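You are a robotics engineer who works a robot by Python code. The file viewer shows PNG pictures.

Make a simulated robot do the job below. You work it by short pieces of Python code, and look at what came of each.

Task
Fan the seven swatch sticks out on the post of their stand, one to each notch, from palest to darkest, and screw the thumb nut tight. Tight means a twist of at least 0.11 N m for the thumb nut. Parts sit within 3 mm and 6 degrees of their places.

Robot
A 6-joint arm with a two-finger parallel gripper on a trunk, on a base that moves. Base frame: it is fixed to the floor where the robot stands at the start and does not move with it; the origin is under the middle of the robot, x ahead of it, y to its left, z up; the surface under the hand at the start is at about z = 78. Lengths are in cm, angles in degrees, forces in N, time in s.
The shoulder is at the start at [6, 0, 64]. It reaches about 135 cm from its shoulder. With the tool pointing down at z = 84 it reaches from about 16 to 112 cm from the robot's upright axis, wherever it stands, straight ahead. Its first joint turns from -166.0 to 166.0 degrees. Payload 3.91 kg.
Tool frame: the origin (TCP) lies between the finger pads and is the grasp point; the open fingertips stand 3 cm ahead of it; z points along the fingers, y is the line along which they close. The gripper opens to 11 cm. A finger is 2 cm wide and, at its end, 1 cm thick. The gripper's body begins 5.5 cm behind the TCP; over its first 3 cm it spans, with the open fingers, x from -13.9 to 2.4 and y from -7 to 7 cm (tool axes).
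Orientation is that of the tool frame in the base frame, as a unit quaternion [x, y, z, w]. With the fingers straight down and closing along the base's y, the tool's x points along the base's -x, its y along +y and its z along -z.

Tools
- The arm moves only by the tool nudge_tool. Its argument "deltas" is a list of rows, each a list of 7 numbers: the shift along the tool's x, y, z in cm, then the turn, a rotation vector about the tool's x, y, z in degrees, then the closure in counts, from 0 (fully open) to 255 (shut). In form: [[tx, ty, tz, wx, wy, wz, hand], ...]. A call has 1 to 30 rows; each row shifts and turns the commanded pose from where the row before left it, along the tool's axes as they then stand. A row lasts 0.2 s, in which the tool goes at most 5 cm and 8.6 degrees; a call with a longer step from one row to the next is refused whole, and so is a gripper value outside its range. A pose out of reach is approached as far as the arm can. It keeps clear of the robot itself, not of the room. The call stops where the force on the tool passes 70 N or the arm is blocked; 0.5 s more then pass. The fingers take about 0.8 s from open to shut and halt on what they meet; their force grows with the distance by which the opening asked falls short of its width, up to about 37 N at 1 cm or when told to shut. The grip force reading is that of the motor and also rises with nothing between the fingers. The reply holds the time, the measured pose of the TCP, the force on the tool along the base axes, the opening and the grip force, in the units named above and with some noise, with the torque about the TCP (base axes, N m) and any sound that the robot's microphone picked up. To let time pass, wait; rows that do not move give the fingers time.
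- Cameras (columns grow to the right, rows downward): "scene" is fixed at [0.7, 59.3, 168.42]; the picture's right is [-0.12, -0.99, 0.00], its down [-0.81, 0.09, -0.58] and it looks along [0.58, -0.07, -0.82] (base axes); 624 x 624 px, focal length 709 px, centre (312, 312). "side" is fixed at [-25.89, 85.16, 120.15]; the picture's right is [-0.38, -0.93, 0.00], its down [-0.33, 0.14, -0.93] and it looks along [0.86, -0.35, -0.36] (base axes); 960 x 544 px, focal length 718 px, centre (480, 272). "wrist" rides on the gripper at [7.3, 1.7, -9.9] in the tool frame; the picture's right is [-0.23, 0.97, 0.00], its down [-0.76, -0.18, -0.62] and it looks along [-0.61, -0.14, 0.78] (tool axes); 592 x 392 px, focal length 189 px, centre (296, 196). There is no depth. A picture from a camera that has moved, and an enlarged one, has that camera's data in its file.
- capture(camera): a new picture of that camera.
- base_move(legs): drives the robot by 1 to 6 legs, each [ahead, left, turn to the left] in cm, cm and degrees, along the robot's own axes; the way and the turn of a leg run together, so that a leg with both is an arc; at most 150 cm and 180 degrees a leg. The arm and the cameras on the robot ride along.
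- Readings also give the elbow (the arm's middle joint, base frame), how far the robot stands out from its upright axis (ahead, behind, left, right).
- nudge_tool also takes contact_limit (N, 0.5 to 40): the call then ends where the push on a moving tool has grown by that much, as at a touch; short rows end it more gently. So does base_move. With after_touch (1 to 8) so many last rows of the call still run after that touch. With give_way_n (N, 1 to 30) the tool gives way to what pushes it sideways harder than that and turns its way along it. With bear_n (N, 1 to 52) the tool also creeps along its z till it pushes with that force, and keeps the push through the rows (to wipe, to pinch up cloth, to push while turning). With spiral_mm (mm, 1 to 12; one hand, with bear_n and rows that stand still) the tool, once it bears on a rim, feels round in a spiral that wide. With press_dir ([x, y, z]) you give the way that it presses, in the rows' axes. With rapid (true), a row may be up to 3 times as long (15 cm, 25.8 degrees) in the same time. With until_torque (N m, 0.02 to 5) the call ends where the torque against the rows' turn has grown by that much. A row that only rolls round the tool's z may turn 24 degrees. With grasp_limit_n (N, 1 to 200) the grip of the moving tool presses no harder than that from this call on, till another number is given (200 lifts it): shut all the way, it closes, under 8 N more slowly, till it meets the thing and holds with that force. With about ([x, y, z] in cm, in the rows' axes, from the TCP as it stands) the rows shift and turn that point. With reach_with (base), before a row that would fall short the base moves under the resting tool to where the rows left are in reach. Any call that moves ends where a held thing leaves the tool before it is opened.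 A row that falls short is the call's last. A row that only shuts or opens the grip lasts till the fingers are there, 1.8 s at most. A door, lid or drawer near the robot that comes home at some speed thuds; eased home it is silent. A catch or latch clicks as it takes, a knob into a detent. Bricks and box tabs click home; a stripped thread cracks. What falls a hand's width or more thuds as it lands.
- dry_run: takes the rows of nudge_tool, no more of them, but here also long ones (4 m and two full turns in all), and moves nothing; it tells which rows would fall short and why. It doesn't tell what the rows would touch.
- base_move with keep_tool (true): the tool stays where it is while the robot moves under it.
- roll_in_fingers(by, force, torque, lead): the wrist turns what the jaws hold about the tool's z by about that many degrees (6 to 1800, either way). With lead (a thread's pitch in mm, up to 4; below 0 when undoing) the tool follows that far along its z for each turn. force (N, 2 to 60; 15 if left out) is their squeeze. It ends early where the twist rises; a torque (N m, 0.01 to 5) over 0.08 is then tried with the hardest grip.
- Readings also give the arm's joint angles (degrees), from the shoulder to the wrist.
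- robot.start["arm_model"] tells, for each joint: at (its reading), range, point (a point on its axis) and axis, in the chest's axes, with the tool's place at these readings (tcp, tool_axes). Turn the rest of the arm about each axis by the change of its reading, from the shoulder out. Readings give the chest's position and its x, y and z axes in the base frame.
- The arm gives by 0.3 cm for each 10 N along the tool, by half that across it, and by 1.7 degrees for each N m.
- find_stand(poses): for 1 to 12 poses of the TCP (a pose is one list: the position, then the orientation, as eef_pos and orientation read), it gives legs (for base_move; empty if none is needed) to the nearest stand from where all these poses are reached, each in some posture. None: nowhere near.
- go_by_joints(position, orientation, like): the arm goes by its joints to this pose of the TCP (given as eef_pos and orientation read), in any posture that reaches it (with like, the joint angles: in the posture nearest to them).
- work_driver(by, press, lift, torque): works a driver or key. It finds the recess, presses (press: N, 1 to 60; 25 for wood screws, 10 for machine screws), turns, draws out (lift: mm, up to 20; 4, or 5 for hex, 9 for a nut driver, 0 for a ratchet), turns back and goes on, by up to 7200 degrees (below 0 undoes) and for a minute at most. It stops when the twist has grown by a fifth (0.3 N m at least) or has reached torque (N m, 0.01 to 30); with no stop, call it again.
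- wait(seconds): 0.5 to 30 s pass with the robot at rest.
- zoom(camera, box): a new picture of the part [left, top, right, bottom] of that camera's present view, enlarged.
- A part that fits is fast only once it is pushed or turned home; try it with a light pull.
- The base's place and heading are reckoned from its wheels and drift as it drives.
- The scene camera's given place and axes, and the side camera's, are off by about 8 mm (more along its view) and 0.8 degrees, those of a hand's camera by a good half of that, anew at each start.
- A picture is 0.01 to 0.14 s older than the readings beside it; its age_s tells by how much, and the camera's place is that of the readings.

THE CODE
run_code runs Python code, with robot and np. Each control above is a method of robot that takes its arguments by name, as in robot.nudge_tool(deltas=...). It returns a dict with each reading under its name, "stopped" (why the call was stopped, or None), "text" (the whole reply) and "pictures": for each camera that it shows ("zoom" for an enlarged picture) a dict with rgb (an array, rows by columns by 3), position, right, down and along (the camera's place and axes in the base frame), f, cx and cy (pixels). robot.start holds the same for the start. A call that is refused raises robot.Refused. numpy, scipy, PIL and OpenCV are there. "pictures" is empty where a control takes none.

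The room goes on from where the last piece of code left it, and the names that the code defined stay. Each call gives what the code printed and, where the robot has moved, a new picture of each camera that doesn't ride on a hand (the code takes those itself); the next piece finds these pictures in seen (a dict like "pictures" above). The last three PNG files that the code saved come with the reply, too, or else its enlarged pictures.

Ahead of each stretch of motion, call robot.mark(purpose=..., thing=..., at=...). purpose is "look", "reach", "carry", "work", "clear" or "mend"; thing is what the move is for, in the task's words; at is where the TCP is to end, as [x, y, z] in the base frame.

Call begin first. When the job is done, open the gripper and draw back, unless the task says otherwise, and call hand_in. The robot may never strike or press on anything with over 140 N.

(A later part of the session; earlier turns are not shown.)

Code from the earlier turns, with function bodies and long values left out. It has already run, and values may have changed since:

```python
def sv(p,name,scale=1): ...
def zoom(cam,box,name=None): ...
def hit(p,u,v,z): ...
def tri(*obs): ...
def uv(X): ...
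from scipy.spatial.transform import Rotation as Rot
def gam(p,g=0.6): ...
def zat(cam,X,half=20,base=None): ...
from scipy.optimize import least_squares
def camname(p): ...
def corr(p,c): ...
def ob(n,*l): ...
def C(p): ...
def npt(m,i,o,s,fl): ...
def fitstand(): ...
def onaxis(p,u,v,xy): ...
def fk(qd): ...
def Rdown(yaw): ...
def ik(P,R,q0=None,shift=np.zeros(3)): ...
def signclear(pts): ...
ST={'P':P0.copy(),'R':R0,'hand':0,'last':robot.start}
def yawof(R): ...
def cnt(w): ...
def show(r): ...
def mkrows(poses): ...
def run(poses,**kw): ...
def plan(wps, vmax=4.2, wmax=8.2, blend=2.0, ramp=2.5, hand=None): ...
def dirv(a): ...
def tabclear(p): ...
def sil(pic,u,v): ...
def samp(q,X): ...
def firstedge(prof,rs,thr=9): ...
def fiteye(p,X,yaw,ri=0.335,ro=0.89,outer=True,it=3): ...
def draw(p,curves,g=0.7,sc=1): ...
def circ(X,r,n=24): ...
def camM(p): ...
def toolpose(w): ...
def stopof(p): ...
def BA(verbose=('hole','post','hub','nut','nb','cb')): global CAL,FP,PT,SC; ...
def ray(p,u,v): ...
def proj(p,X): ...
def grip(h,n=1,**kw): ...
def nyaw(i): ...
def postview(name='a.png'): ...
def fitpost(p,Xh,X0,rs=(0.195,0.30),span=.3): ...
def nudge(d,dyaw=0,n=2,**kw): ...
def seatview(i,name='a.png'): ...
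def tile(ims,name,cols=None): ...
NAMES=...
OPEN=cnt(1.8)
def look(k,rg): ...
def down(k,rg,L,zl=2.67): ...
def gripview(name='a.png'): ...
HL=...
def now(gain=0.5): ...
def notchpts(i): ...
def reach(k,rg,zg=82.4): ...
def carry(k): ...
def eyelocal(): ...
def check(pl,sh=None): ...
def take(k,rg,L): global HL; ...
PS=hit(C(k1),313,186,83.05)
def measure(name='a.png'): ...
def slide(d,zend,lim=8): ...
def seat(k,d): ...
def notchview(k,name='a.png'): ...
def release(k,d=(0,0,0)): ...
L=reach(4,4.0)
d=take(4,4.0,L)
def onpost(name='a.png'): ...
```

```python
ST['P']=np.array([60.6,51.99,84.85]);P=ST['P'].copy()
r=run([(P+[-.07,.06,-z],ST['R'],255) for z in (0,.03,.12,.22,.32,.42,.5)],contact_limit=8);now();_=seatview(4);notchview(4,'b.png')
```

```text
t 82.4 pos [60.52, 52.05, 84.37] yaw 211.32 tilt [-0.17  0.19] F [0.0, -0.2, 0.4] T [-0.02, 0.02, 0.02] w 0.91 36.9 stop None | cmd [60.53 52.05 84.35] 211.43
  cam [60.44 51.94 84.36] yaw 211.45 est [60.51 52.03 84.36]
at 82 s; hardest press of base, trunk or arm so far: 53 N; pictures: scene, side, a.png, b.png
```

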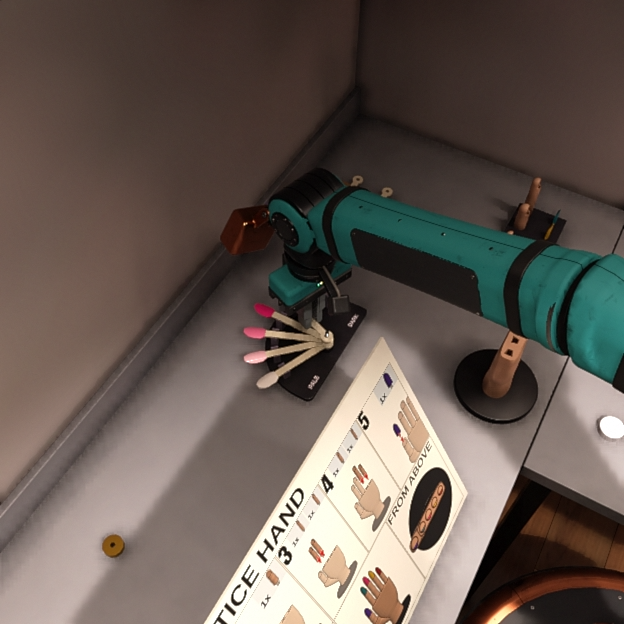

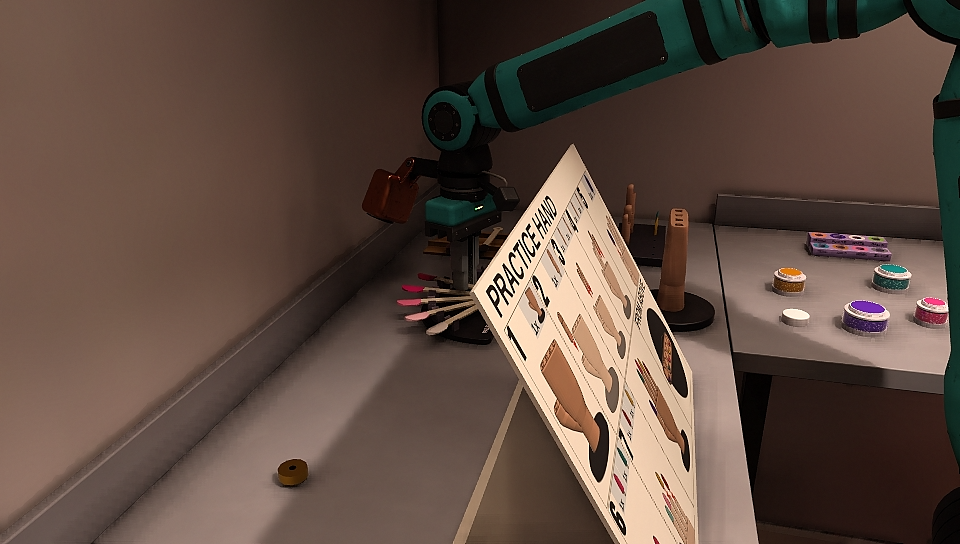

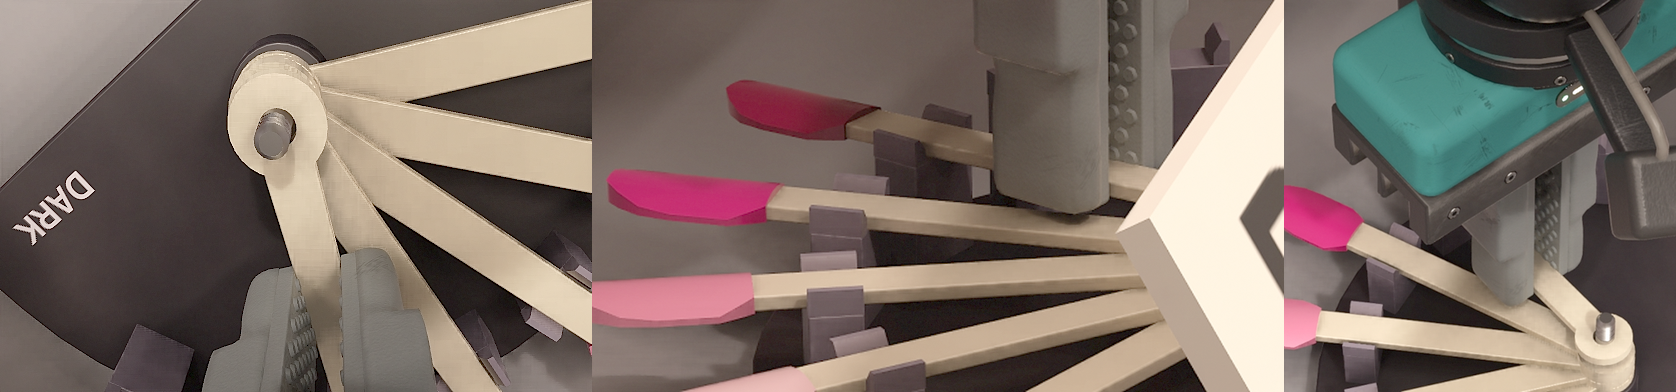

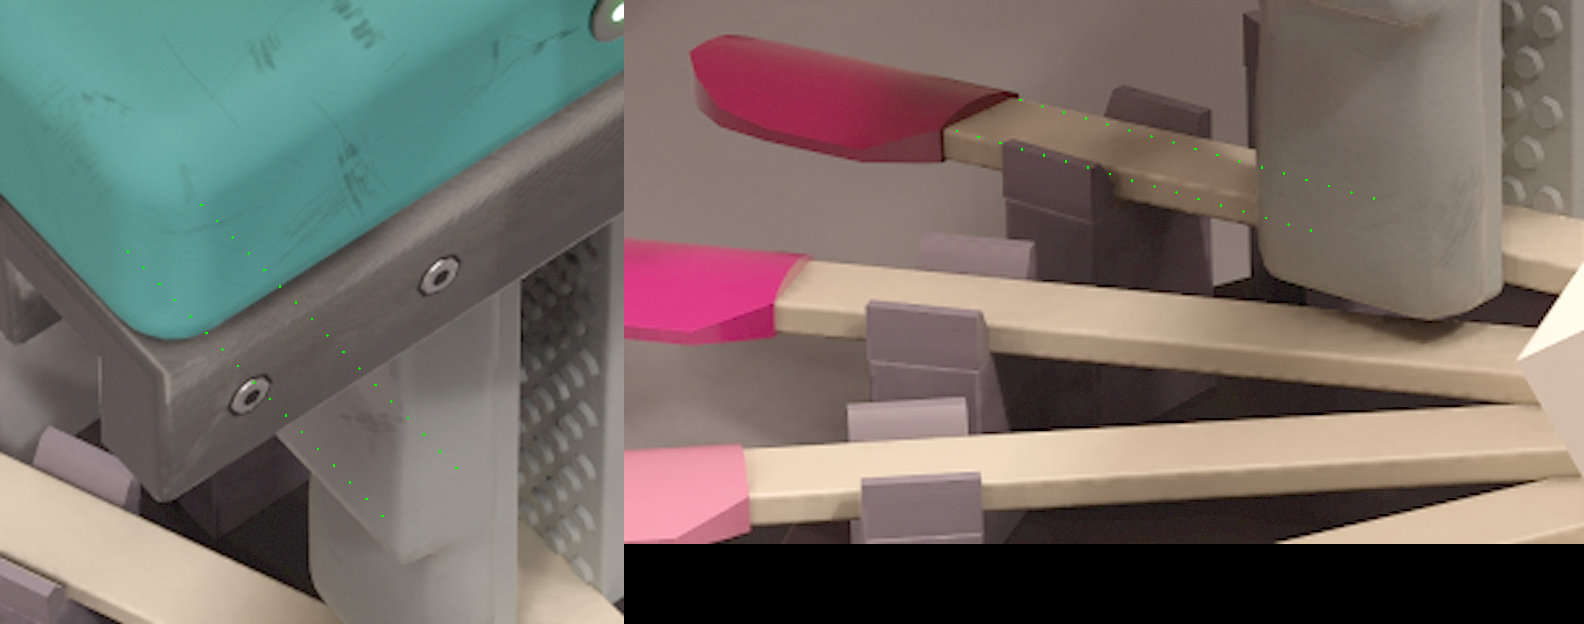

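```python
r=release(4);now()
L=reach(5,4.0)
sv({'rgb':gam(zoom('scene',[235,260,385,410]),.7)},'b.png')
d=take(5,4.0,L)
```

```text
t 83.0 pos [60.62, 52.06, 84.35] yaw 211.32 tilt [-0.28  0.16] F [-0.8, 0.1, 0.7] T [0.01, 0.03, 0.0] w 1.81 0.1 stop None | cmd [60.51 52.03 84.36] 211.43
  cam [60.39 52.04 84.32] yaw 211.56 est [60.52 52.04 84.35]
rows 19 clear [ 8.6  18.2  10.3  19.5   2.67 10.25 10.18]
t 87.3 pos [87.65, 42.24, 83.74] yaw 323.16 tilt [0.62 0.4 ] F [0.1, 0.4, 0.5] T [0.0, 0.02, 0.02] w 1.81 0.0 stop None | cmd [87.66 42.19 83.5 ] 323.08
  cam [87.72 42.14 83.8 ] yaw 323.27 est [87.67 42.19 83.63]
local [3.93 0.04 4.11] [0.337, 0.889, 0.921]
d [-0.07  0.02 -1.43]
rows 1 clear [ 8.5  18.1  22.7  46.    8.75 10.27 31.33]
t 88.7 pos [87.63, 42.16, 82.2] yaw 323.02 tilt [0.47 0.33] F [0.5, -1.0, -0.3] T [-0.02, 0.01, -0.07] w 1.81 0.0 stop None | cmd [87.59 42.22 82.2 ] 323.08
  cam [87.64 42.19 82.16] yaw 323.22 est [87.61 42.2  82.19]
local [3.91 0.01 2.58] [0.335, 0.88, 0.921]
t 89.3 pos [87.61, 42.16, 82.24] yaw 323.02 tilt [0.47 0.33] F [0.7, 0.5, 0.1] T [-0.03, 0.02, 0.02] w 0.88 36.8 stop None | cmd [87.61 42.2  82.19] 323.08
  cam [87.62 42.18 82.2 ] yaw 323.22 est [87.61 42.18 82.21]
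local [ 3.89 -0.01  2.58] [0.336, 0.883, 0.921]
rows 21 clear [ 8.5  18.2  11.5  19.6   3.63 10.29 10.98]
t 94.1 pos [60.98, 50.43, 86.18] yaw 189.40 tilt [0.56 0.16] F [-0.5, 0.6, 0.6] T [0.0, -0.01, 0.02] w 0.88 37.2 stop None | cmd [61.02 50.57 86.23] 189.41
  cam [60.84 50.45 86.16] yaw 189.57 est [60.97 50.5  86.2 ]
local [3.89 0.   2.58] [0.34, 0.893, 0.937] [0.341, 0.901, 0.882] 232 wrist [ 0.13  0.14 -0.54] scene [ 0.14  0.14 -0.54] both [0.116, 0.146, -0.493]
at 94 s; hardest press of base, trunk or arm so far: 53 N; pictures: scene, side, b.png, c.png, a.png
```

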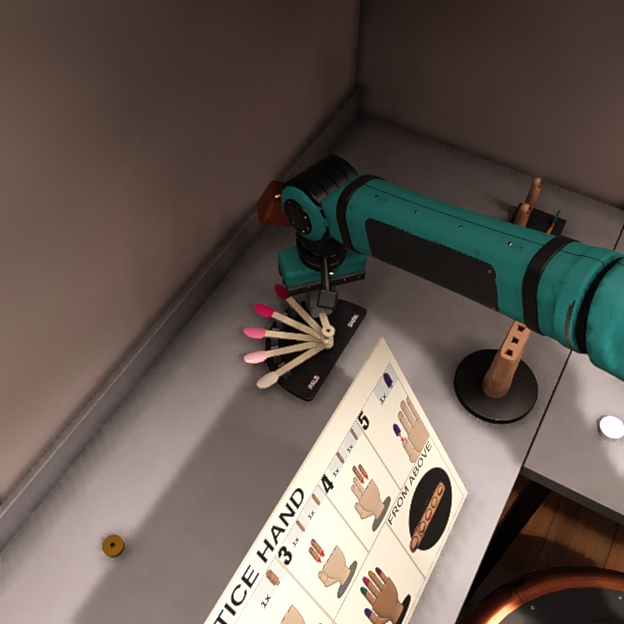

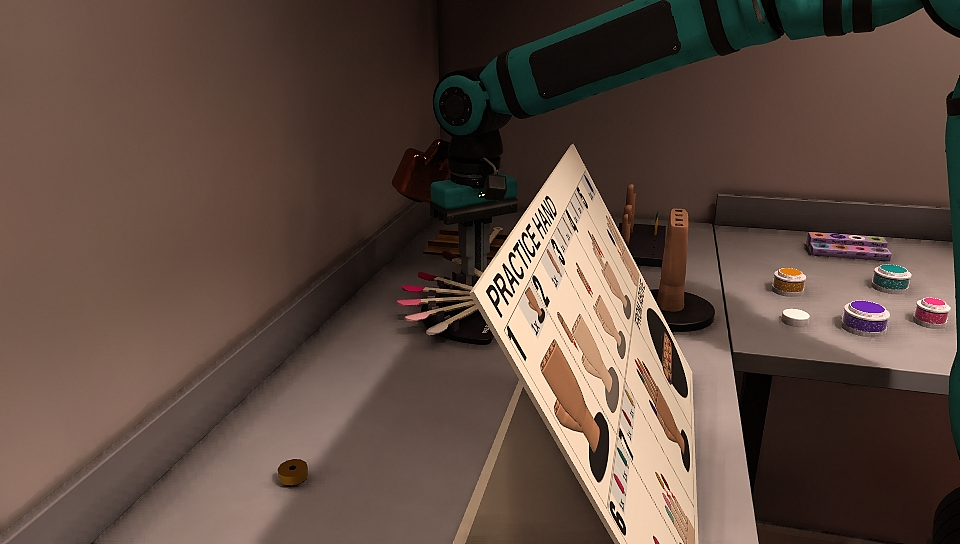

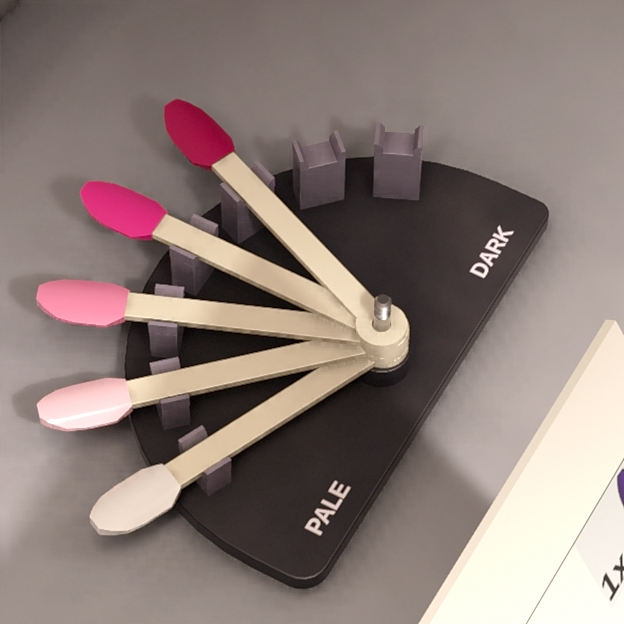

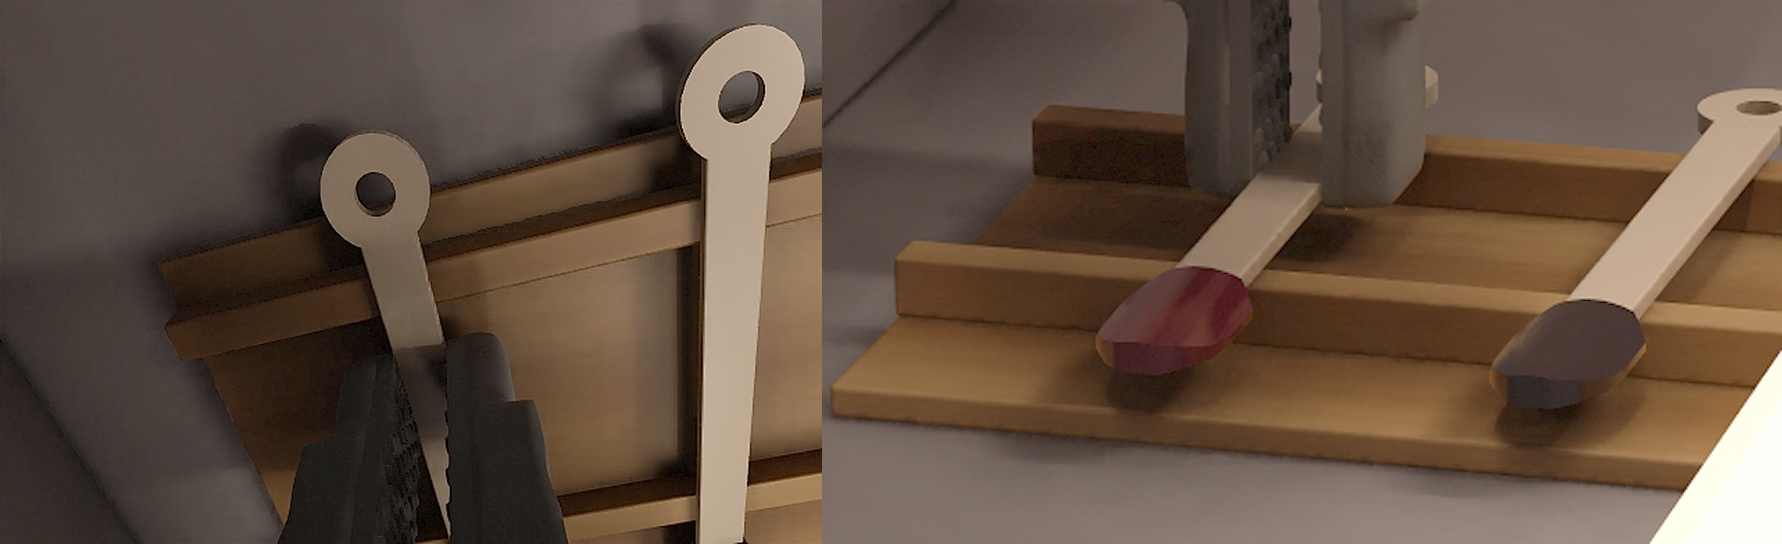

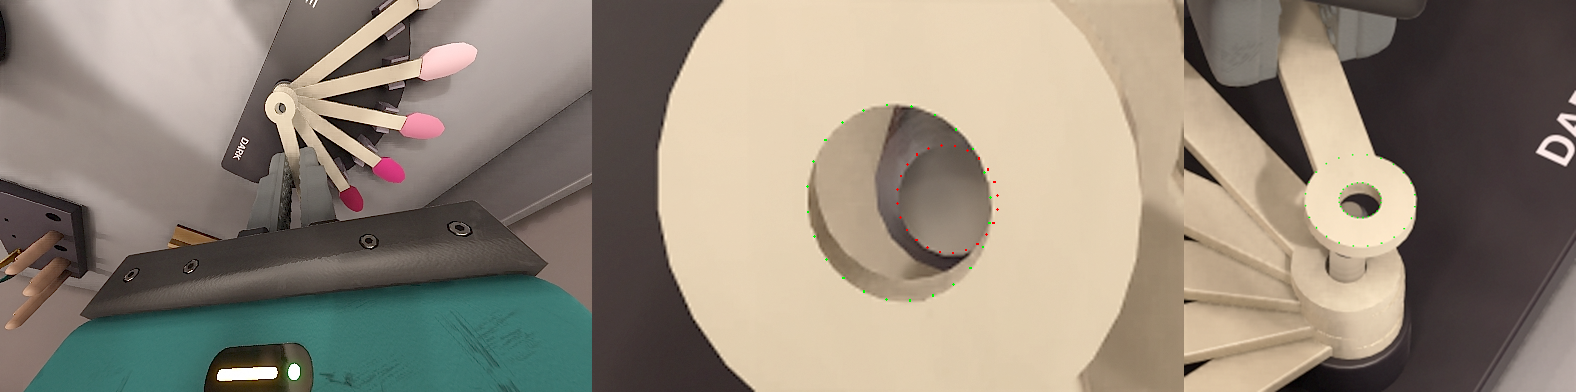

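```python
def outer(p,X,yaw):
    q=C(p);X=X.copy()
    for _ in range(3):
        E=[]
        for an in np.arange(0,360,4):
            if abs((an-yaw)%360-180)<42:continue
            rs=np.arange(.62,1.2,.004);r_=firstedge(samp(q,X+rs[:,None]*dirv(an))*2.5-300,rs)
            if r_ is not None:E.append((X+r_*dirv(an))[:2])
        E=np.array(E);s=least_squares(lambda m:np.hypot(*(E-m[:2]).T)-m[2],[X[0],X[1],.9],loss='cauchy',f_scale=.008);X[:2]=s.x[:2]
    return X,s.x[2]
def onpost(dz,name='b.png'):
    P,R=now();Xh=P+R.apply(HL)
    a=zat('wrist',Xh,24,C(ST['w']));c=zat('scene',PS-[0,0,dz],18)
    X,ro=outer(a,Xh,yawof(R));Xs,rs_=outer(c,PS-[0,0,dz],yawof(R))
    Xp,pp,s=fitpost(a,None,X+[0,0,dz],rs=(.195,.29),span=.15)
    A=np.zeros((3,3));bb=np.zeros(3)
    for dd,v in ((Xp-X,X-C(a)['position']),(PS-Xs,Xs-C(c)['position'])):
        v=v/np.linalg.norm(v);M=np.eye(3)-np.outer(v,v);A+=M;bb+=M@dd
    d=np.linalg.solve(A,bb)
    print('eye local',R.inv().apply(X-P),ro,'wrist',Xp-X,'scene',PS-Xs,rs_,'both',np.round(d,3).tolist())
    tile([draw(a,[(circ(X,ro),'lime'),(circ(X,.34),'lime'),(circ(Xp,.195),'red')],1.2),draw(c,[(circ(Xs,rs_),'lime')],1.0).resize((392,392))],name)
    return d
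def seat(k,d):
    P=ST['P']+[d[0],d[1],0];dz=0.2-d[2]
    r=run([(P-[0,0,z],ST['R'],255) for z in np.r_[0,.03,np.linspace(.12,dz,5)]],contact_limit=5)
    d=onpost(.2)
    assert not r['stopped'] and np.hypot(*d[:2])<.11 and d[2]>-.05,d
    dn=83.05-(79.99+0.311*(k+1))-d[2]-max(0,2.69-HL[2])-0.08
    F=np.array(r['force'][:2]);e=F*0.012 if np.hypot(*F)>1.5 else F*0
    P=ST['P']+[d[0]+e[0],d[1]+e[1],0]
    r=run([(P-[0,0,z],ST['R'],255) for z in np.r_[0.02,np.linspace(.1,dn,int(np.ceil(dn/.13)))]],contact_limit=6)
    now();seatview(k);notchview(k,'c.png');return r
r=seat(5,d)
```

```text
t 96.0 pos [61.15, 50.68, 85.4] yaw 189.40 tilt [0.55 0.28] F [0.1, 0.7, -0.7] T [-0.01, -0.03, -0.05] w 0.88 37.1 stop None | cmd [61.09 50.65 85.51] 189.41
  cam [61.1  50.65 85.5 ] yaw 189.54 est [61.11 50.66 85.47]
eye local [3.89 0.01 2.58] 0.8933430031778593 wrist [-0.04 -0.06  0.2 ] scene [-0.06 -0.06  0.2 ] 0.9005457179911968 both [-0.03, -0.064, 0.155]
t 98.3 pos [61.02, 50.62, 84.98] yaw 189.40 tilt [0.56 0.16] F [-1.1, 0.3, 0.2] T [-0.03, 0.05, 0.02] w 0.88 37.1 stop stopped in row 8: the force on the tool changed by as much as was asked; the commanded pose now lies on the row's line, as far along as the tool got | cmd [61.02 50.62 84.98] 189.40
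  cam [61.05 50.61 85.  ] yaw 189.49 est [61.03 50.62 84.98]
at 98 s; hardest press of base, trunk or arm so far: 53 N; pictures: scene, side, b.png, a.png, c.png
```

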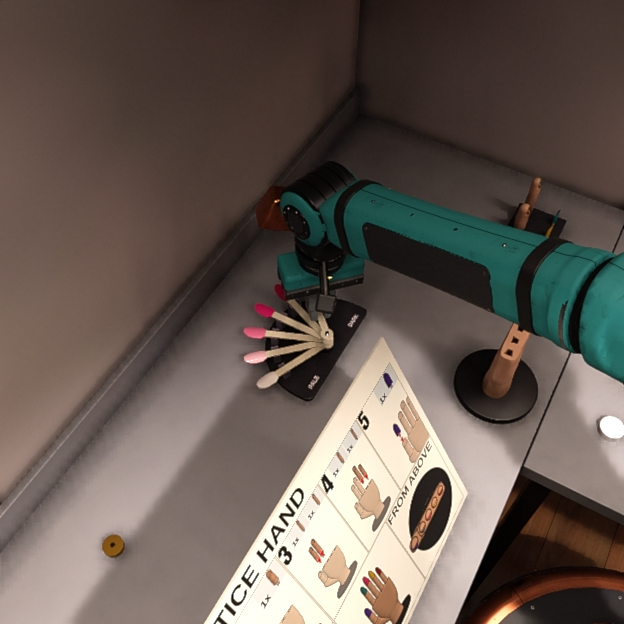

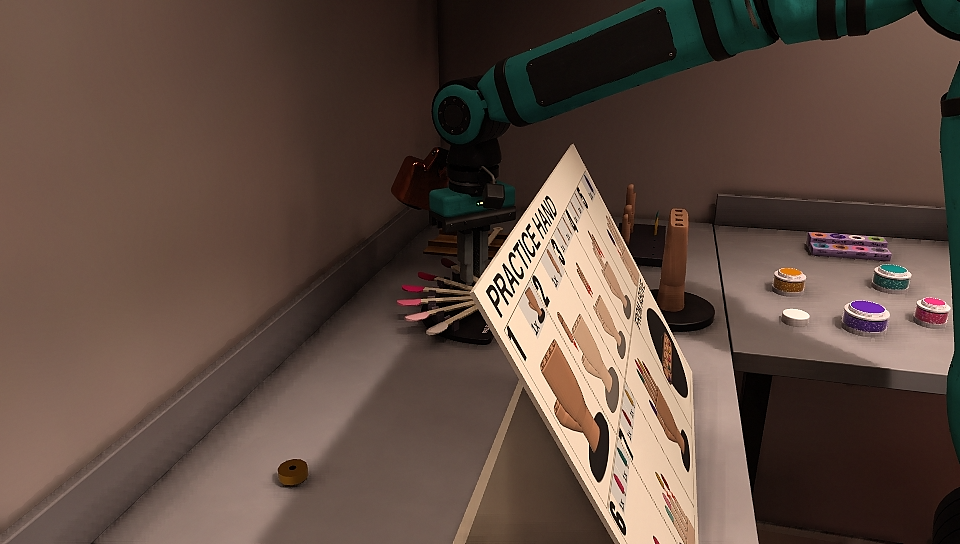

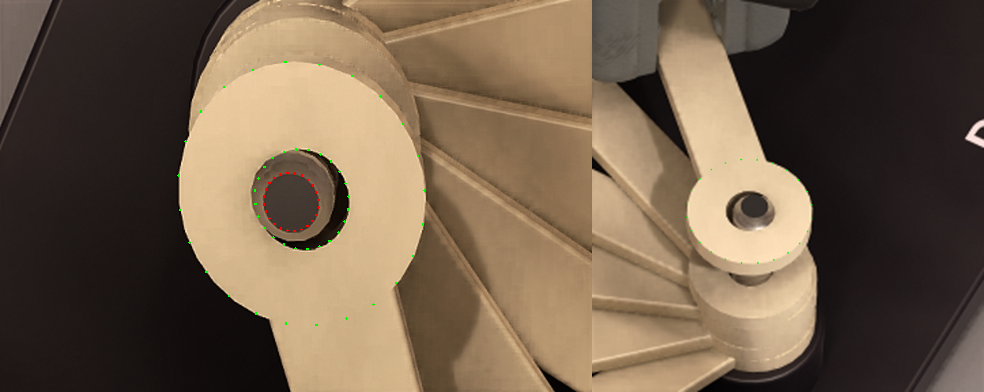

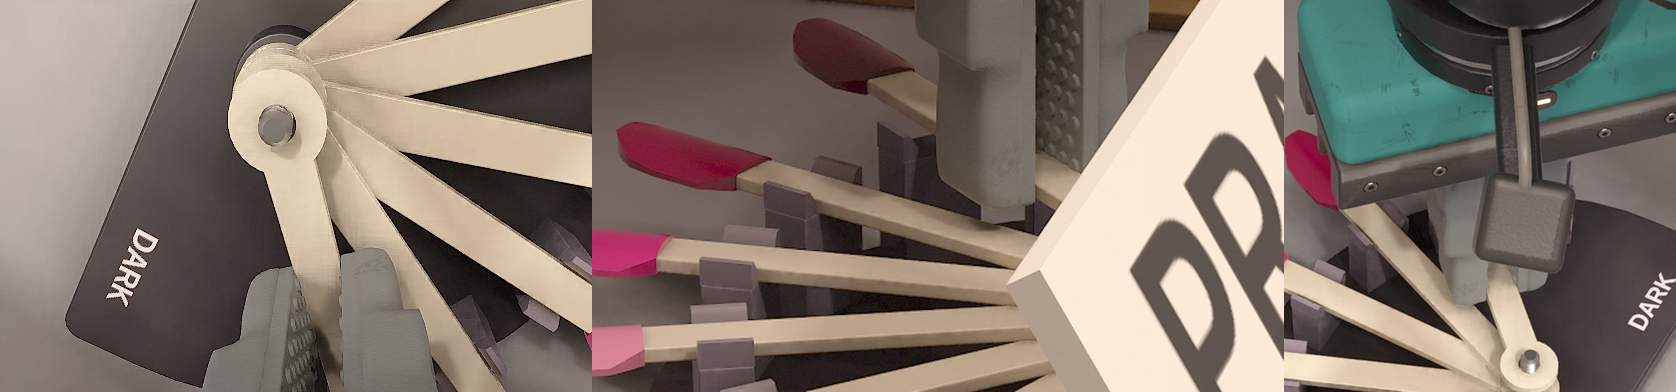

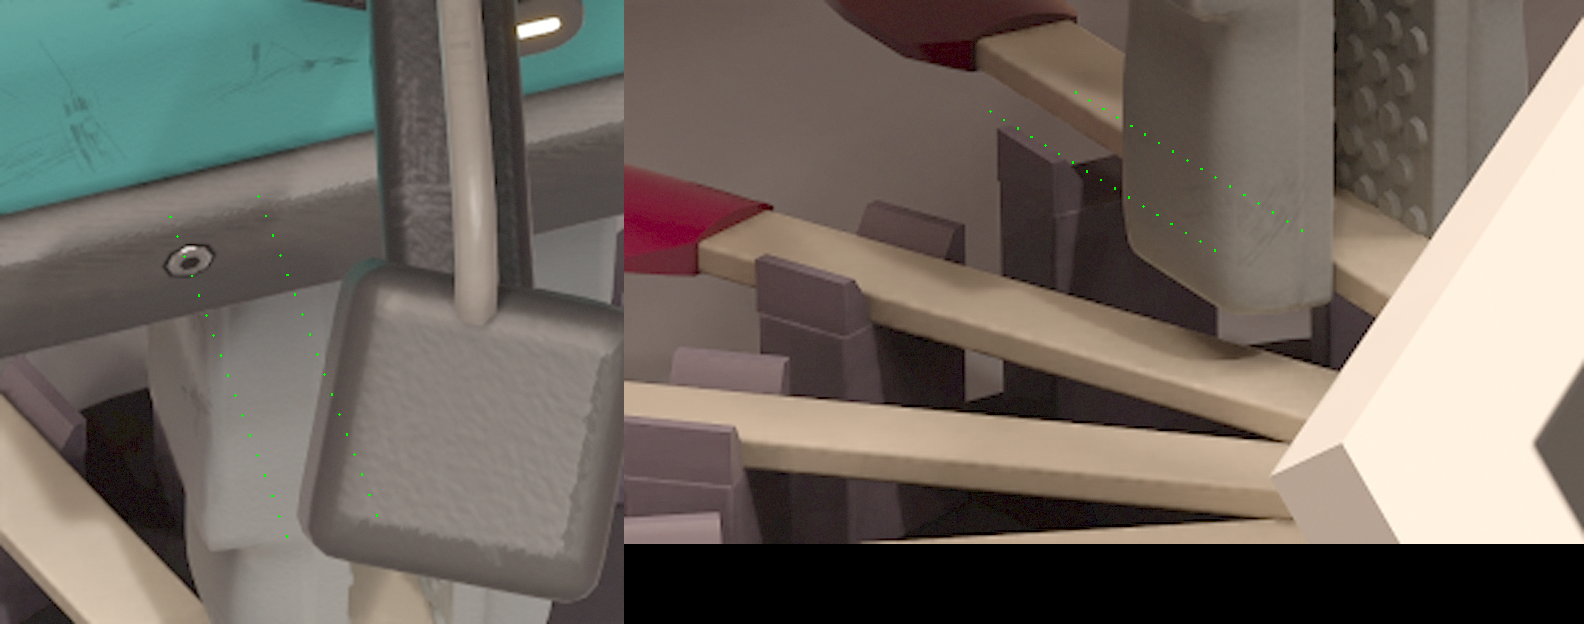

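```python
def finish(k):
    d=onpost(.58);r=ST['last']
    assert np.hypot(*d[:2])<.11
    dn=ST['P'][2]-(79.99+.311*k+3.0+.08)
    P=ST['P']+[d[0]*1.1,d[1]*1.1,0]
    r=run([(P-[0,0,z],ST['R'],255) for z in np.r_[0,0.02,np.linspace(.1,dn,int(np.ceil(dn/.11)))]],contact_limit=6)
    now();seatview(k);notchview(k,'c.png');return r
r=finish(5)
```

```text
eye local [3.88 0.   2.58] 0.8950734297015123 wrist [-0.04 -0.01  0.58] scene [-0.03 -0.01  0.58] 0.8909297670619998 both [-0.055, -0.006, 0.624]
t 99.8 pos [61.07, 50.64, 84.8] yaw 189.40 tilt [0.56 0.16] F [0.2, 0.1, 0.0] T [0.01, 0.02, 0.03] w 0.88 37.0 stop None | cmd [60.97 50.61 84.62] 189.40
  cam [61.04 50.65 84.79] yaw 189.61 est [61.01 50.63 84.71]
at 100 s; hardest press of base, trunk or arm so far: 53 N; pictures: scene, side, b.png, a.png, c.png
```

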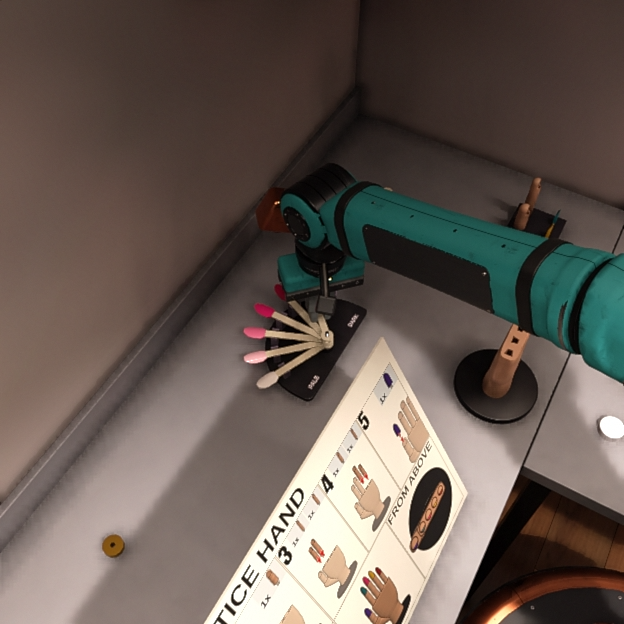

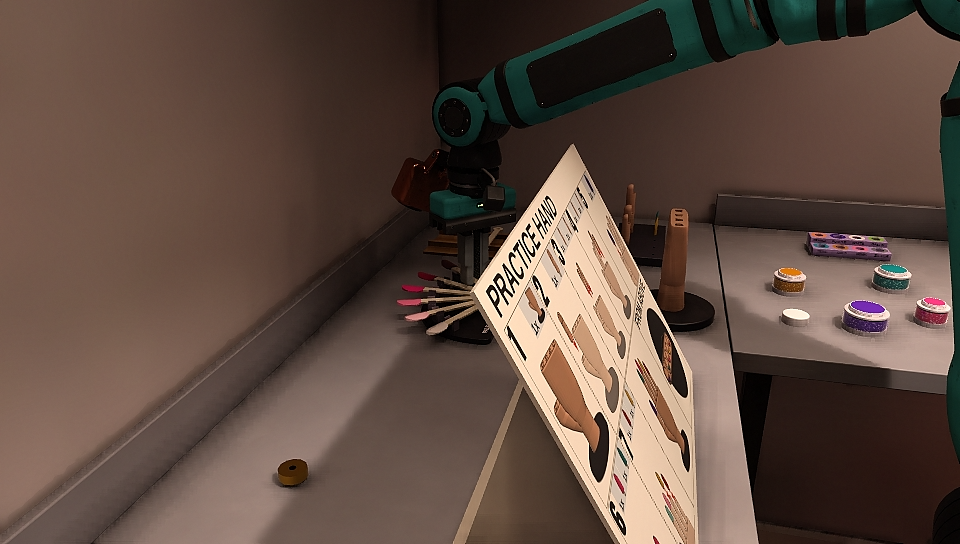

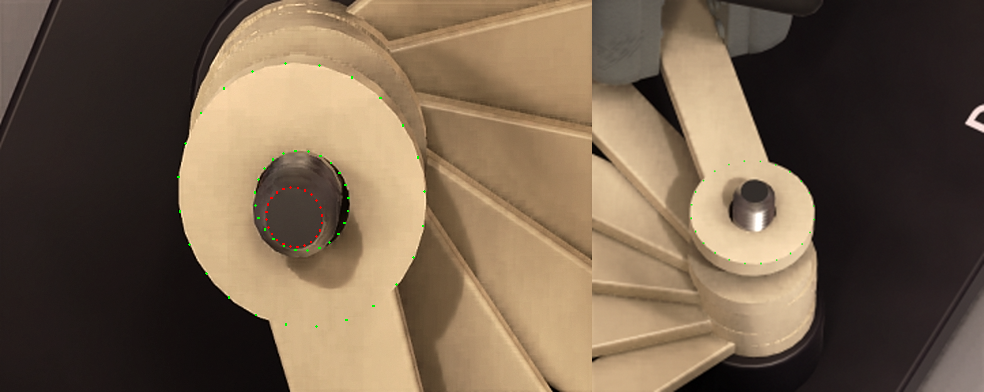

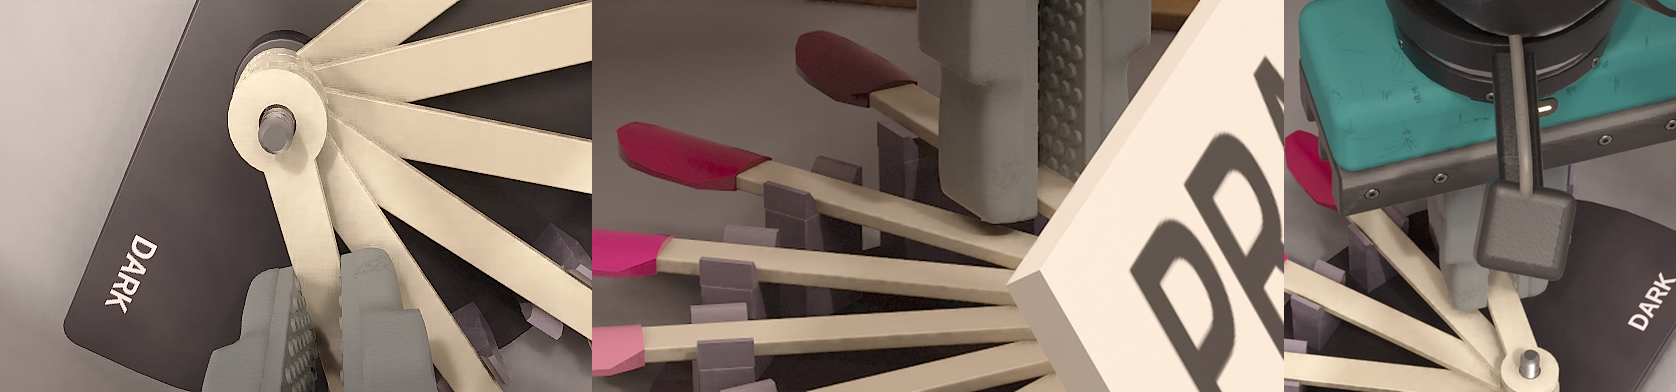

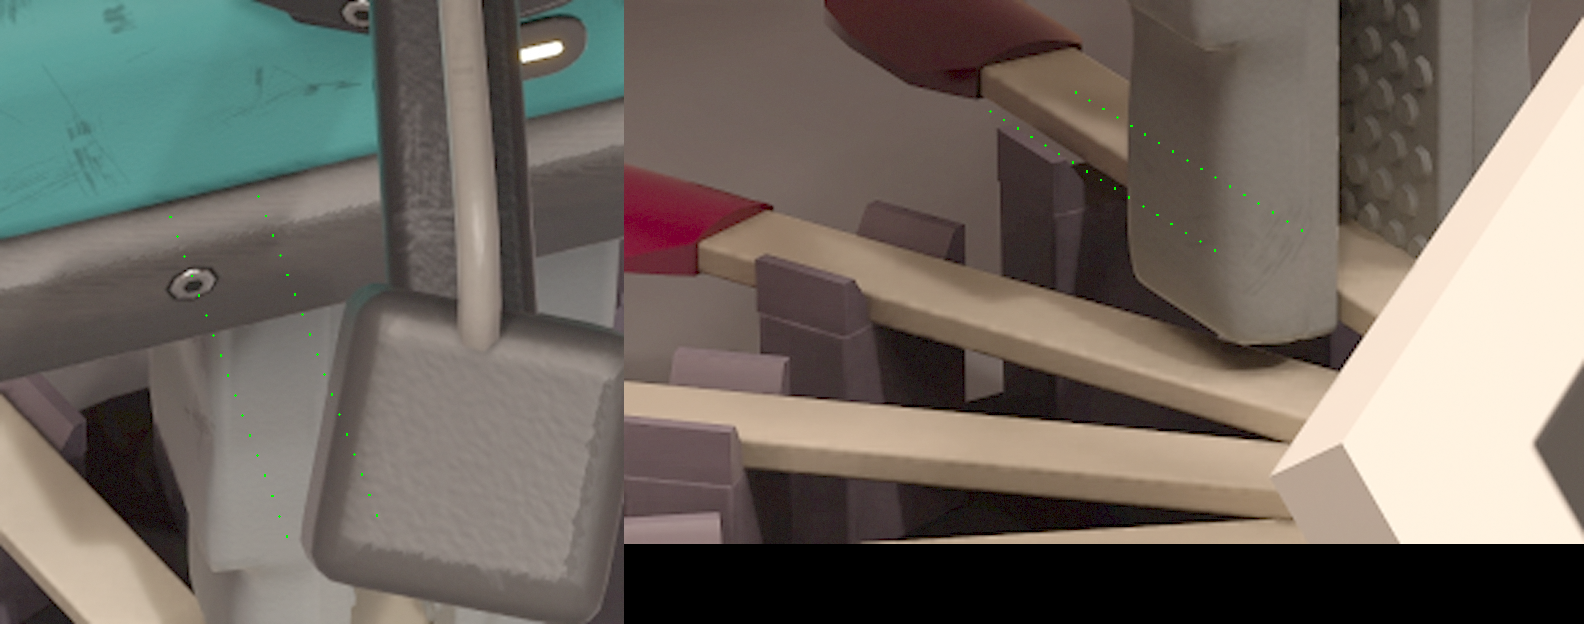

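```python
r=release(5,(0,0,-.14));now();notchview(5,'b.png')
ST['R']=Rot.from_quat(r['orientation'])
L=reach(6,4.0)
sv({'rgb':gam(zoom('scene',[235,260,385,410]),.7)},'c.png');_=gripview()
```

```text
t 100.7 pos [60.95, 50.53, 84.67] yaw 189.52 tilt [0.45 0.15] F [0.7, 0.5, 0.1] T [-0.02, 0.03, -0.04] w 1.78 0.0 stop None | cmd [61.01 50.63 84.57] 189.40
  cam [60.88 50.72 84.57] yaw 189.66 est [60.97 50.62 84.6 ]
rows 21 clear [ 9.3  20.4  11.   19.6   3.41 16.03 10.86]
t 105.5 pos [84.4, 37.58, 83.42] yaw 323.28 tilt [-0.18  0.18] F [1.0, 0.0, 0.0] T [-0.02, 0.02, 0.03] w 1.78 0.1 stop None | cmd [84.18 37.57 83.5 ] 323.08
  cam [84.29 37.58 83.48] yaw 323.30 est [84.27 37.57 83.47]
local [3.9  0.12 3.68] [0.34, 0.894, 0.937]
at 106 s; hardest press of base, trunk or arm so far: 53 N; pictures: scene, side, b.png, c.png, a.png
```

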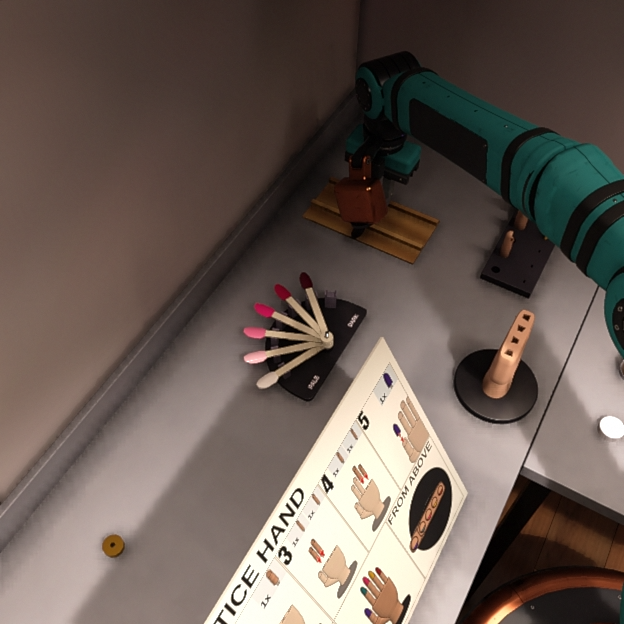

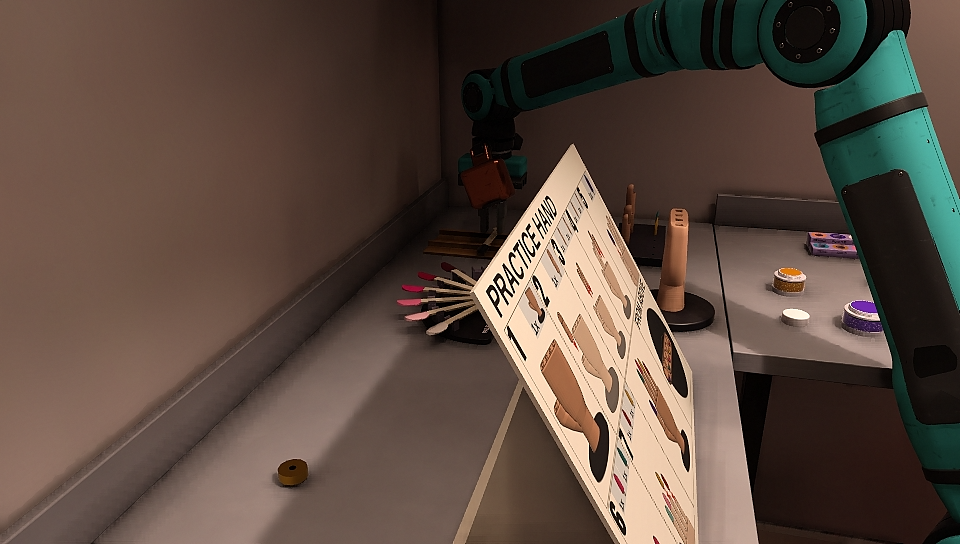

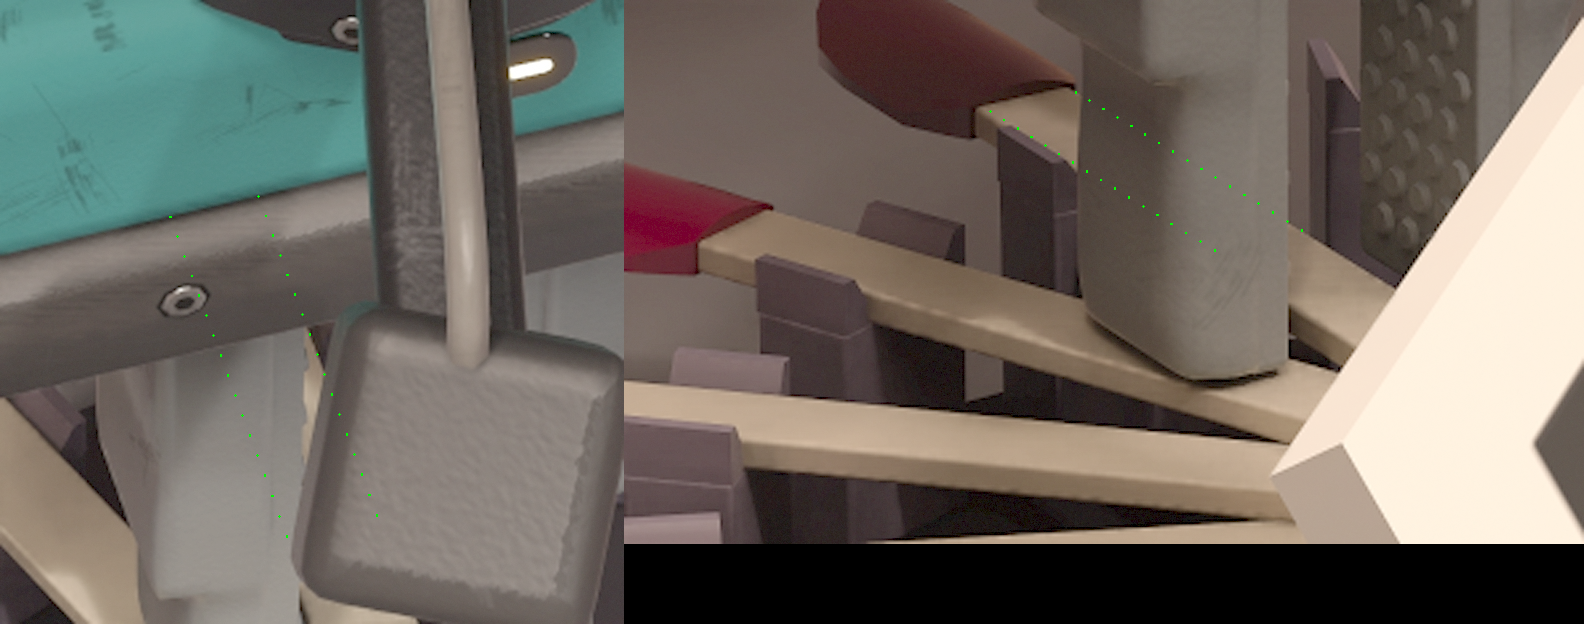

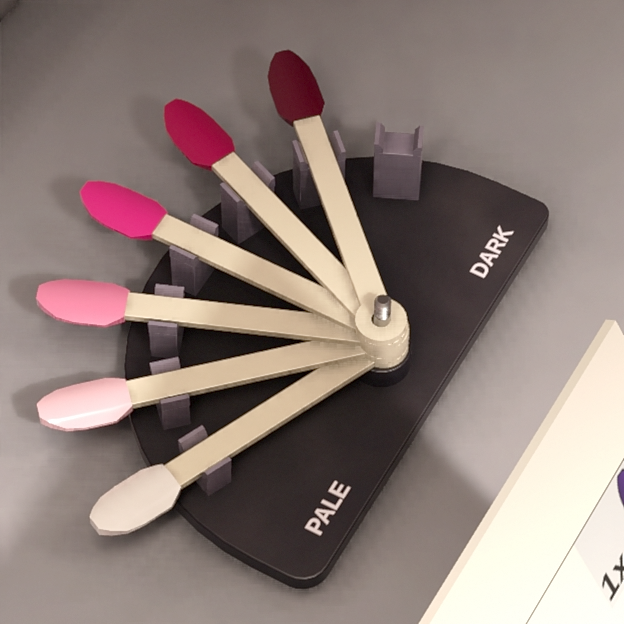

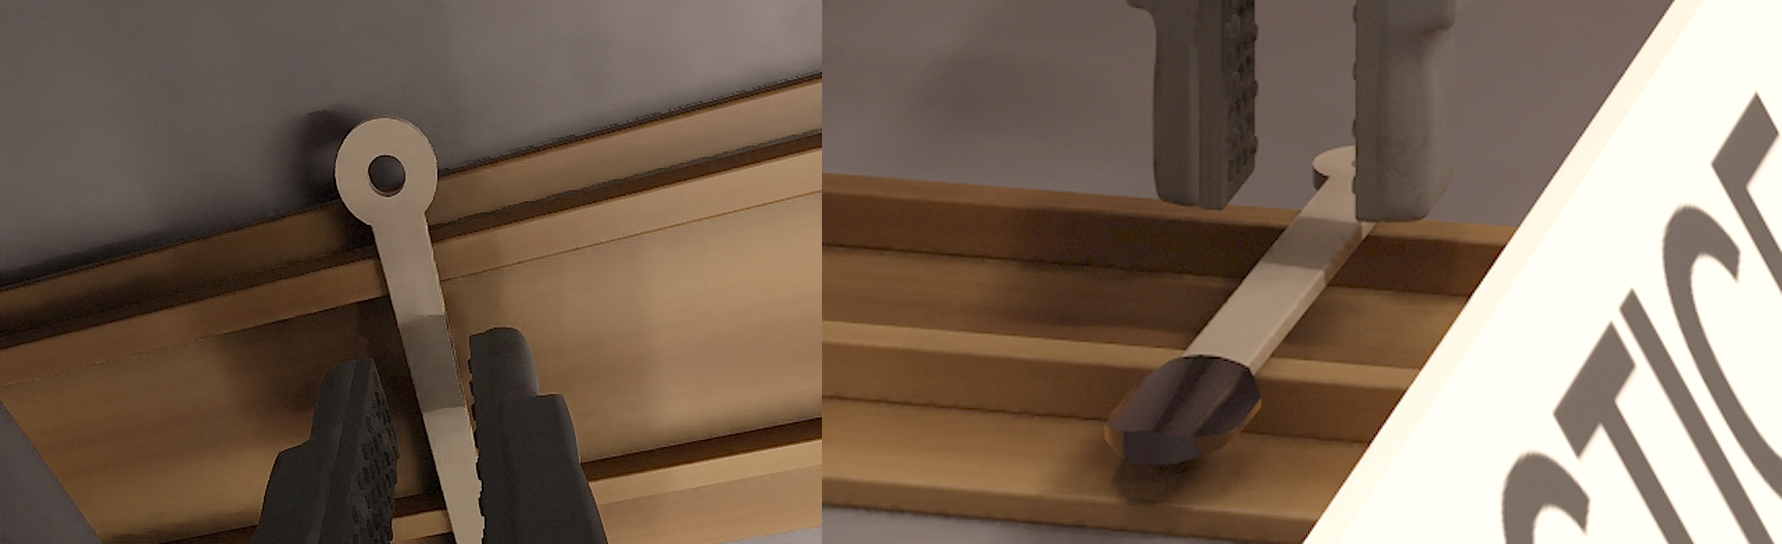

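```python
POST=np.array([57.22,49.95,83.05])
d=take(6,4.0,L)
```

```text
d [-0.14 -0.02 -1.  ]
rows 1 clear [ 9.2  20.3  24.3  43.2  14.56 16.08 28.39]
t 106.7 pos [84.19, 37.63, 82.41] yaw 323.27 tilt [-0.22  0.07] F [-0.4, 0.1, -0.1] T [0.0, -0.02, -0.03] w 1.78 0.0 stop None | cmd [84.13 37.55 82.47] 323.08
  cam [84.2  37.58 82.37] yaw 323.22 est [84.16 37.58 82.43]
local [3.97 0.02 2.68] [0.337, 0.886, 0.929]
t 107.4 pos [84.19, 37.64, 82.45] yaw 323.17 tilt [ 0.11 -0.04] F [0.0, 0.2, 0.8] T [0.02, 0.0, 0.01] w 0.89 36.4 stop None | cmd [84.16 37.58 82.43] 323.08
  cam [84.15 37.51 82.51] yaw 323.17 est [84.17 37.59 82.45]
local [3.94 0.03 2.64] [0.343, 0.901, 0.913]
rows 24 clear [ 9.3  20.4  12.1  19.4   3.98 16.03 11.46]
t 112.8 pos [61.07, 49.0, 86.28] yaw 167.26 tilt [-0.1   0.13] F [-1.2, -0.3, -0.5] T [0.01, -0.02, 0.0] w 0.89 37.3 stop None | cmd [61.06 49.06 86.29] 167.29
  cam [61.08 49.05 86.32] yaw 167.34 est [61.07 49.04 86.29]
local [3.94 0.01 2.64] [0.34, 0.893, 0.961] [0.34, 0.899, 0.914] 272 wrist [ 0.02  0.08 -0.6 ] scene [-0.05  0.08 -0.6 ] both [0.042, 0.06, -0.747]
at 113 s; hardest press of base, trunk or arm so far: 53 N; pictures: scene, side, c.png, a.png
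```

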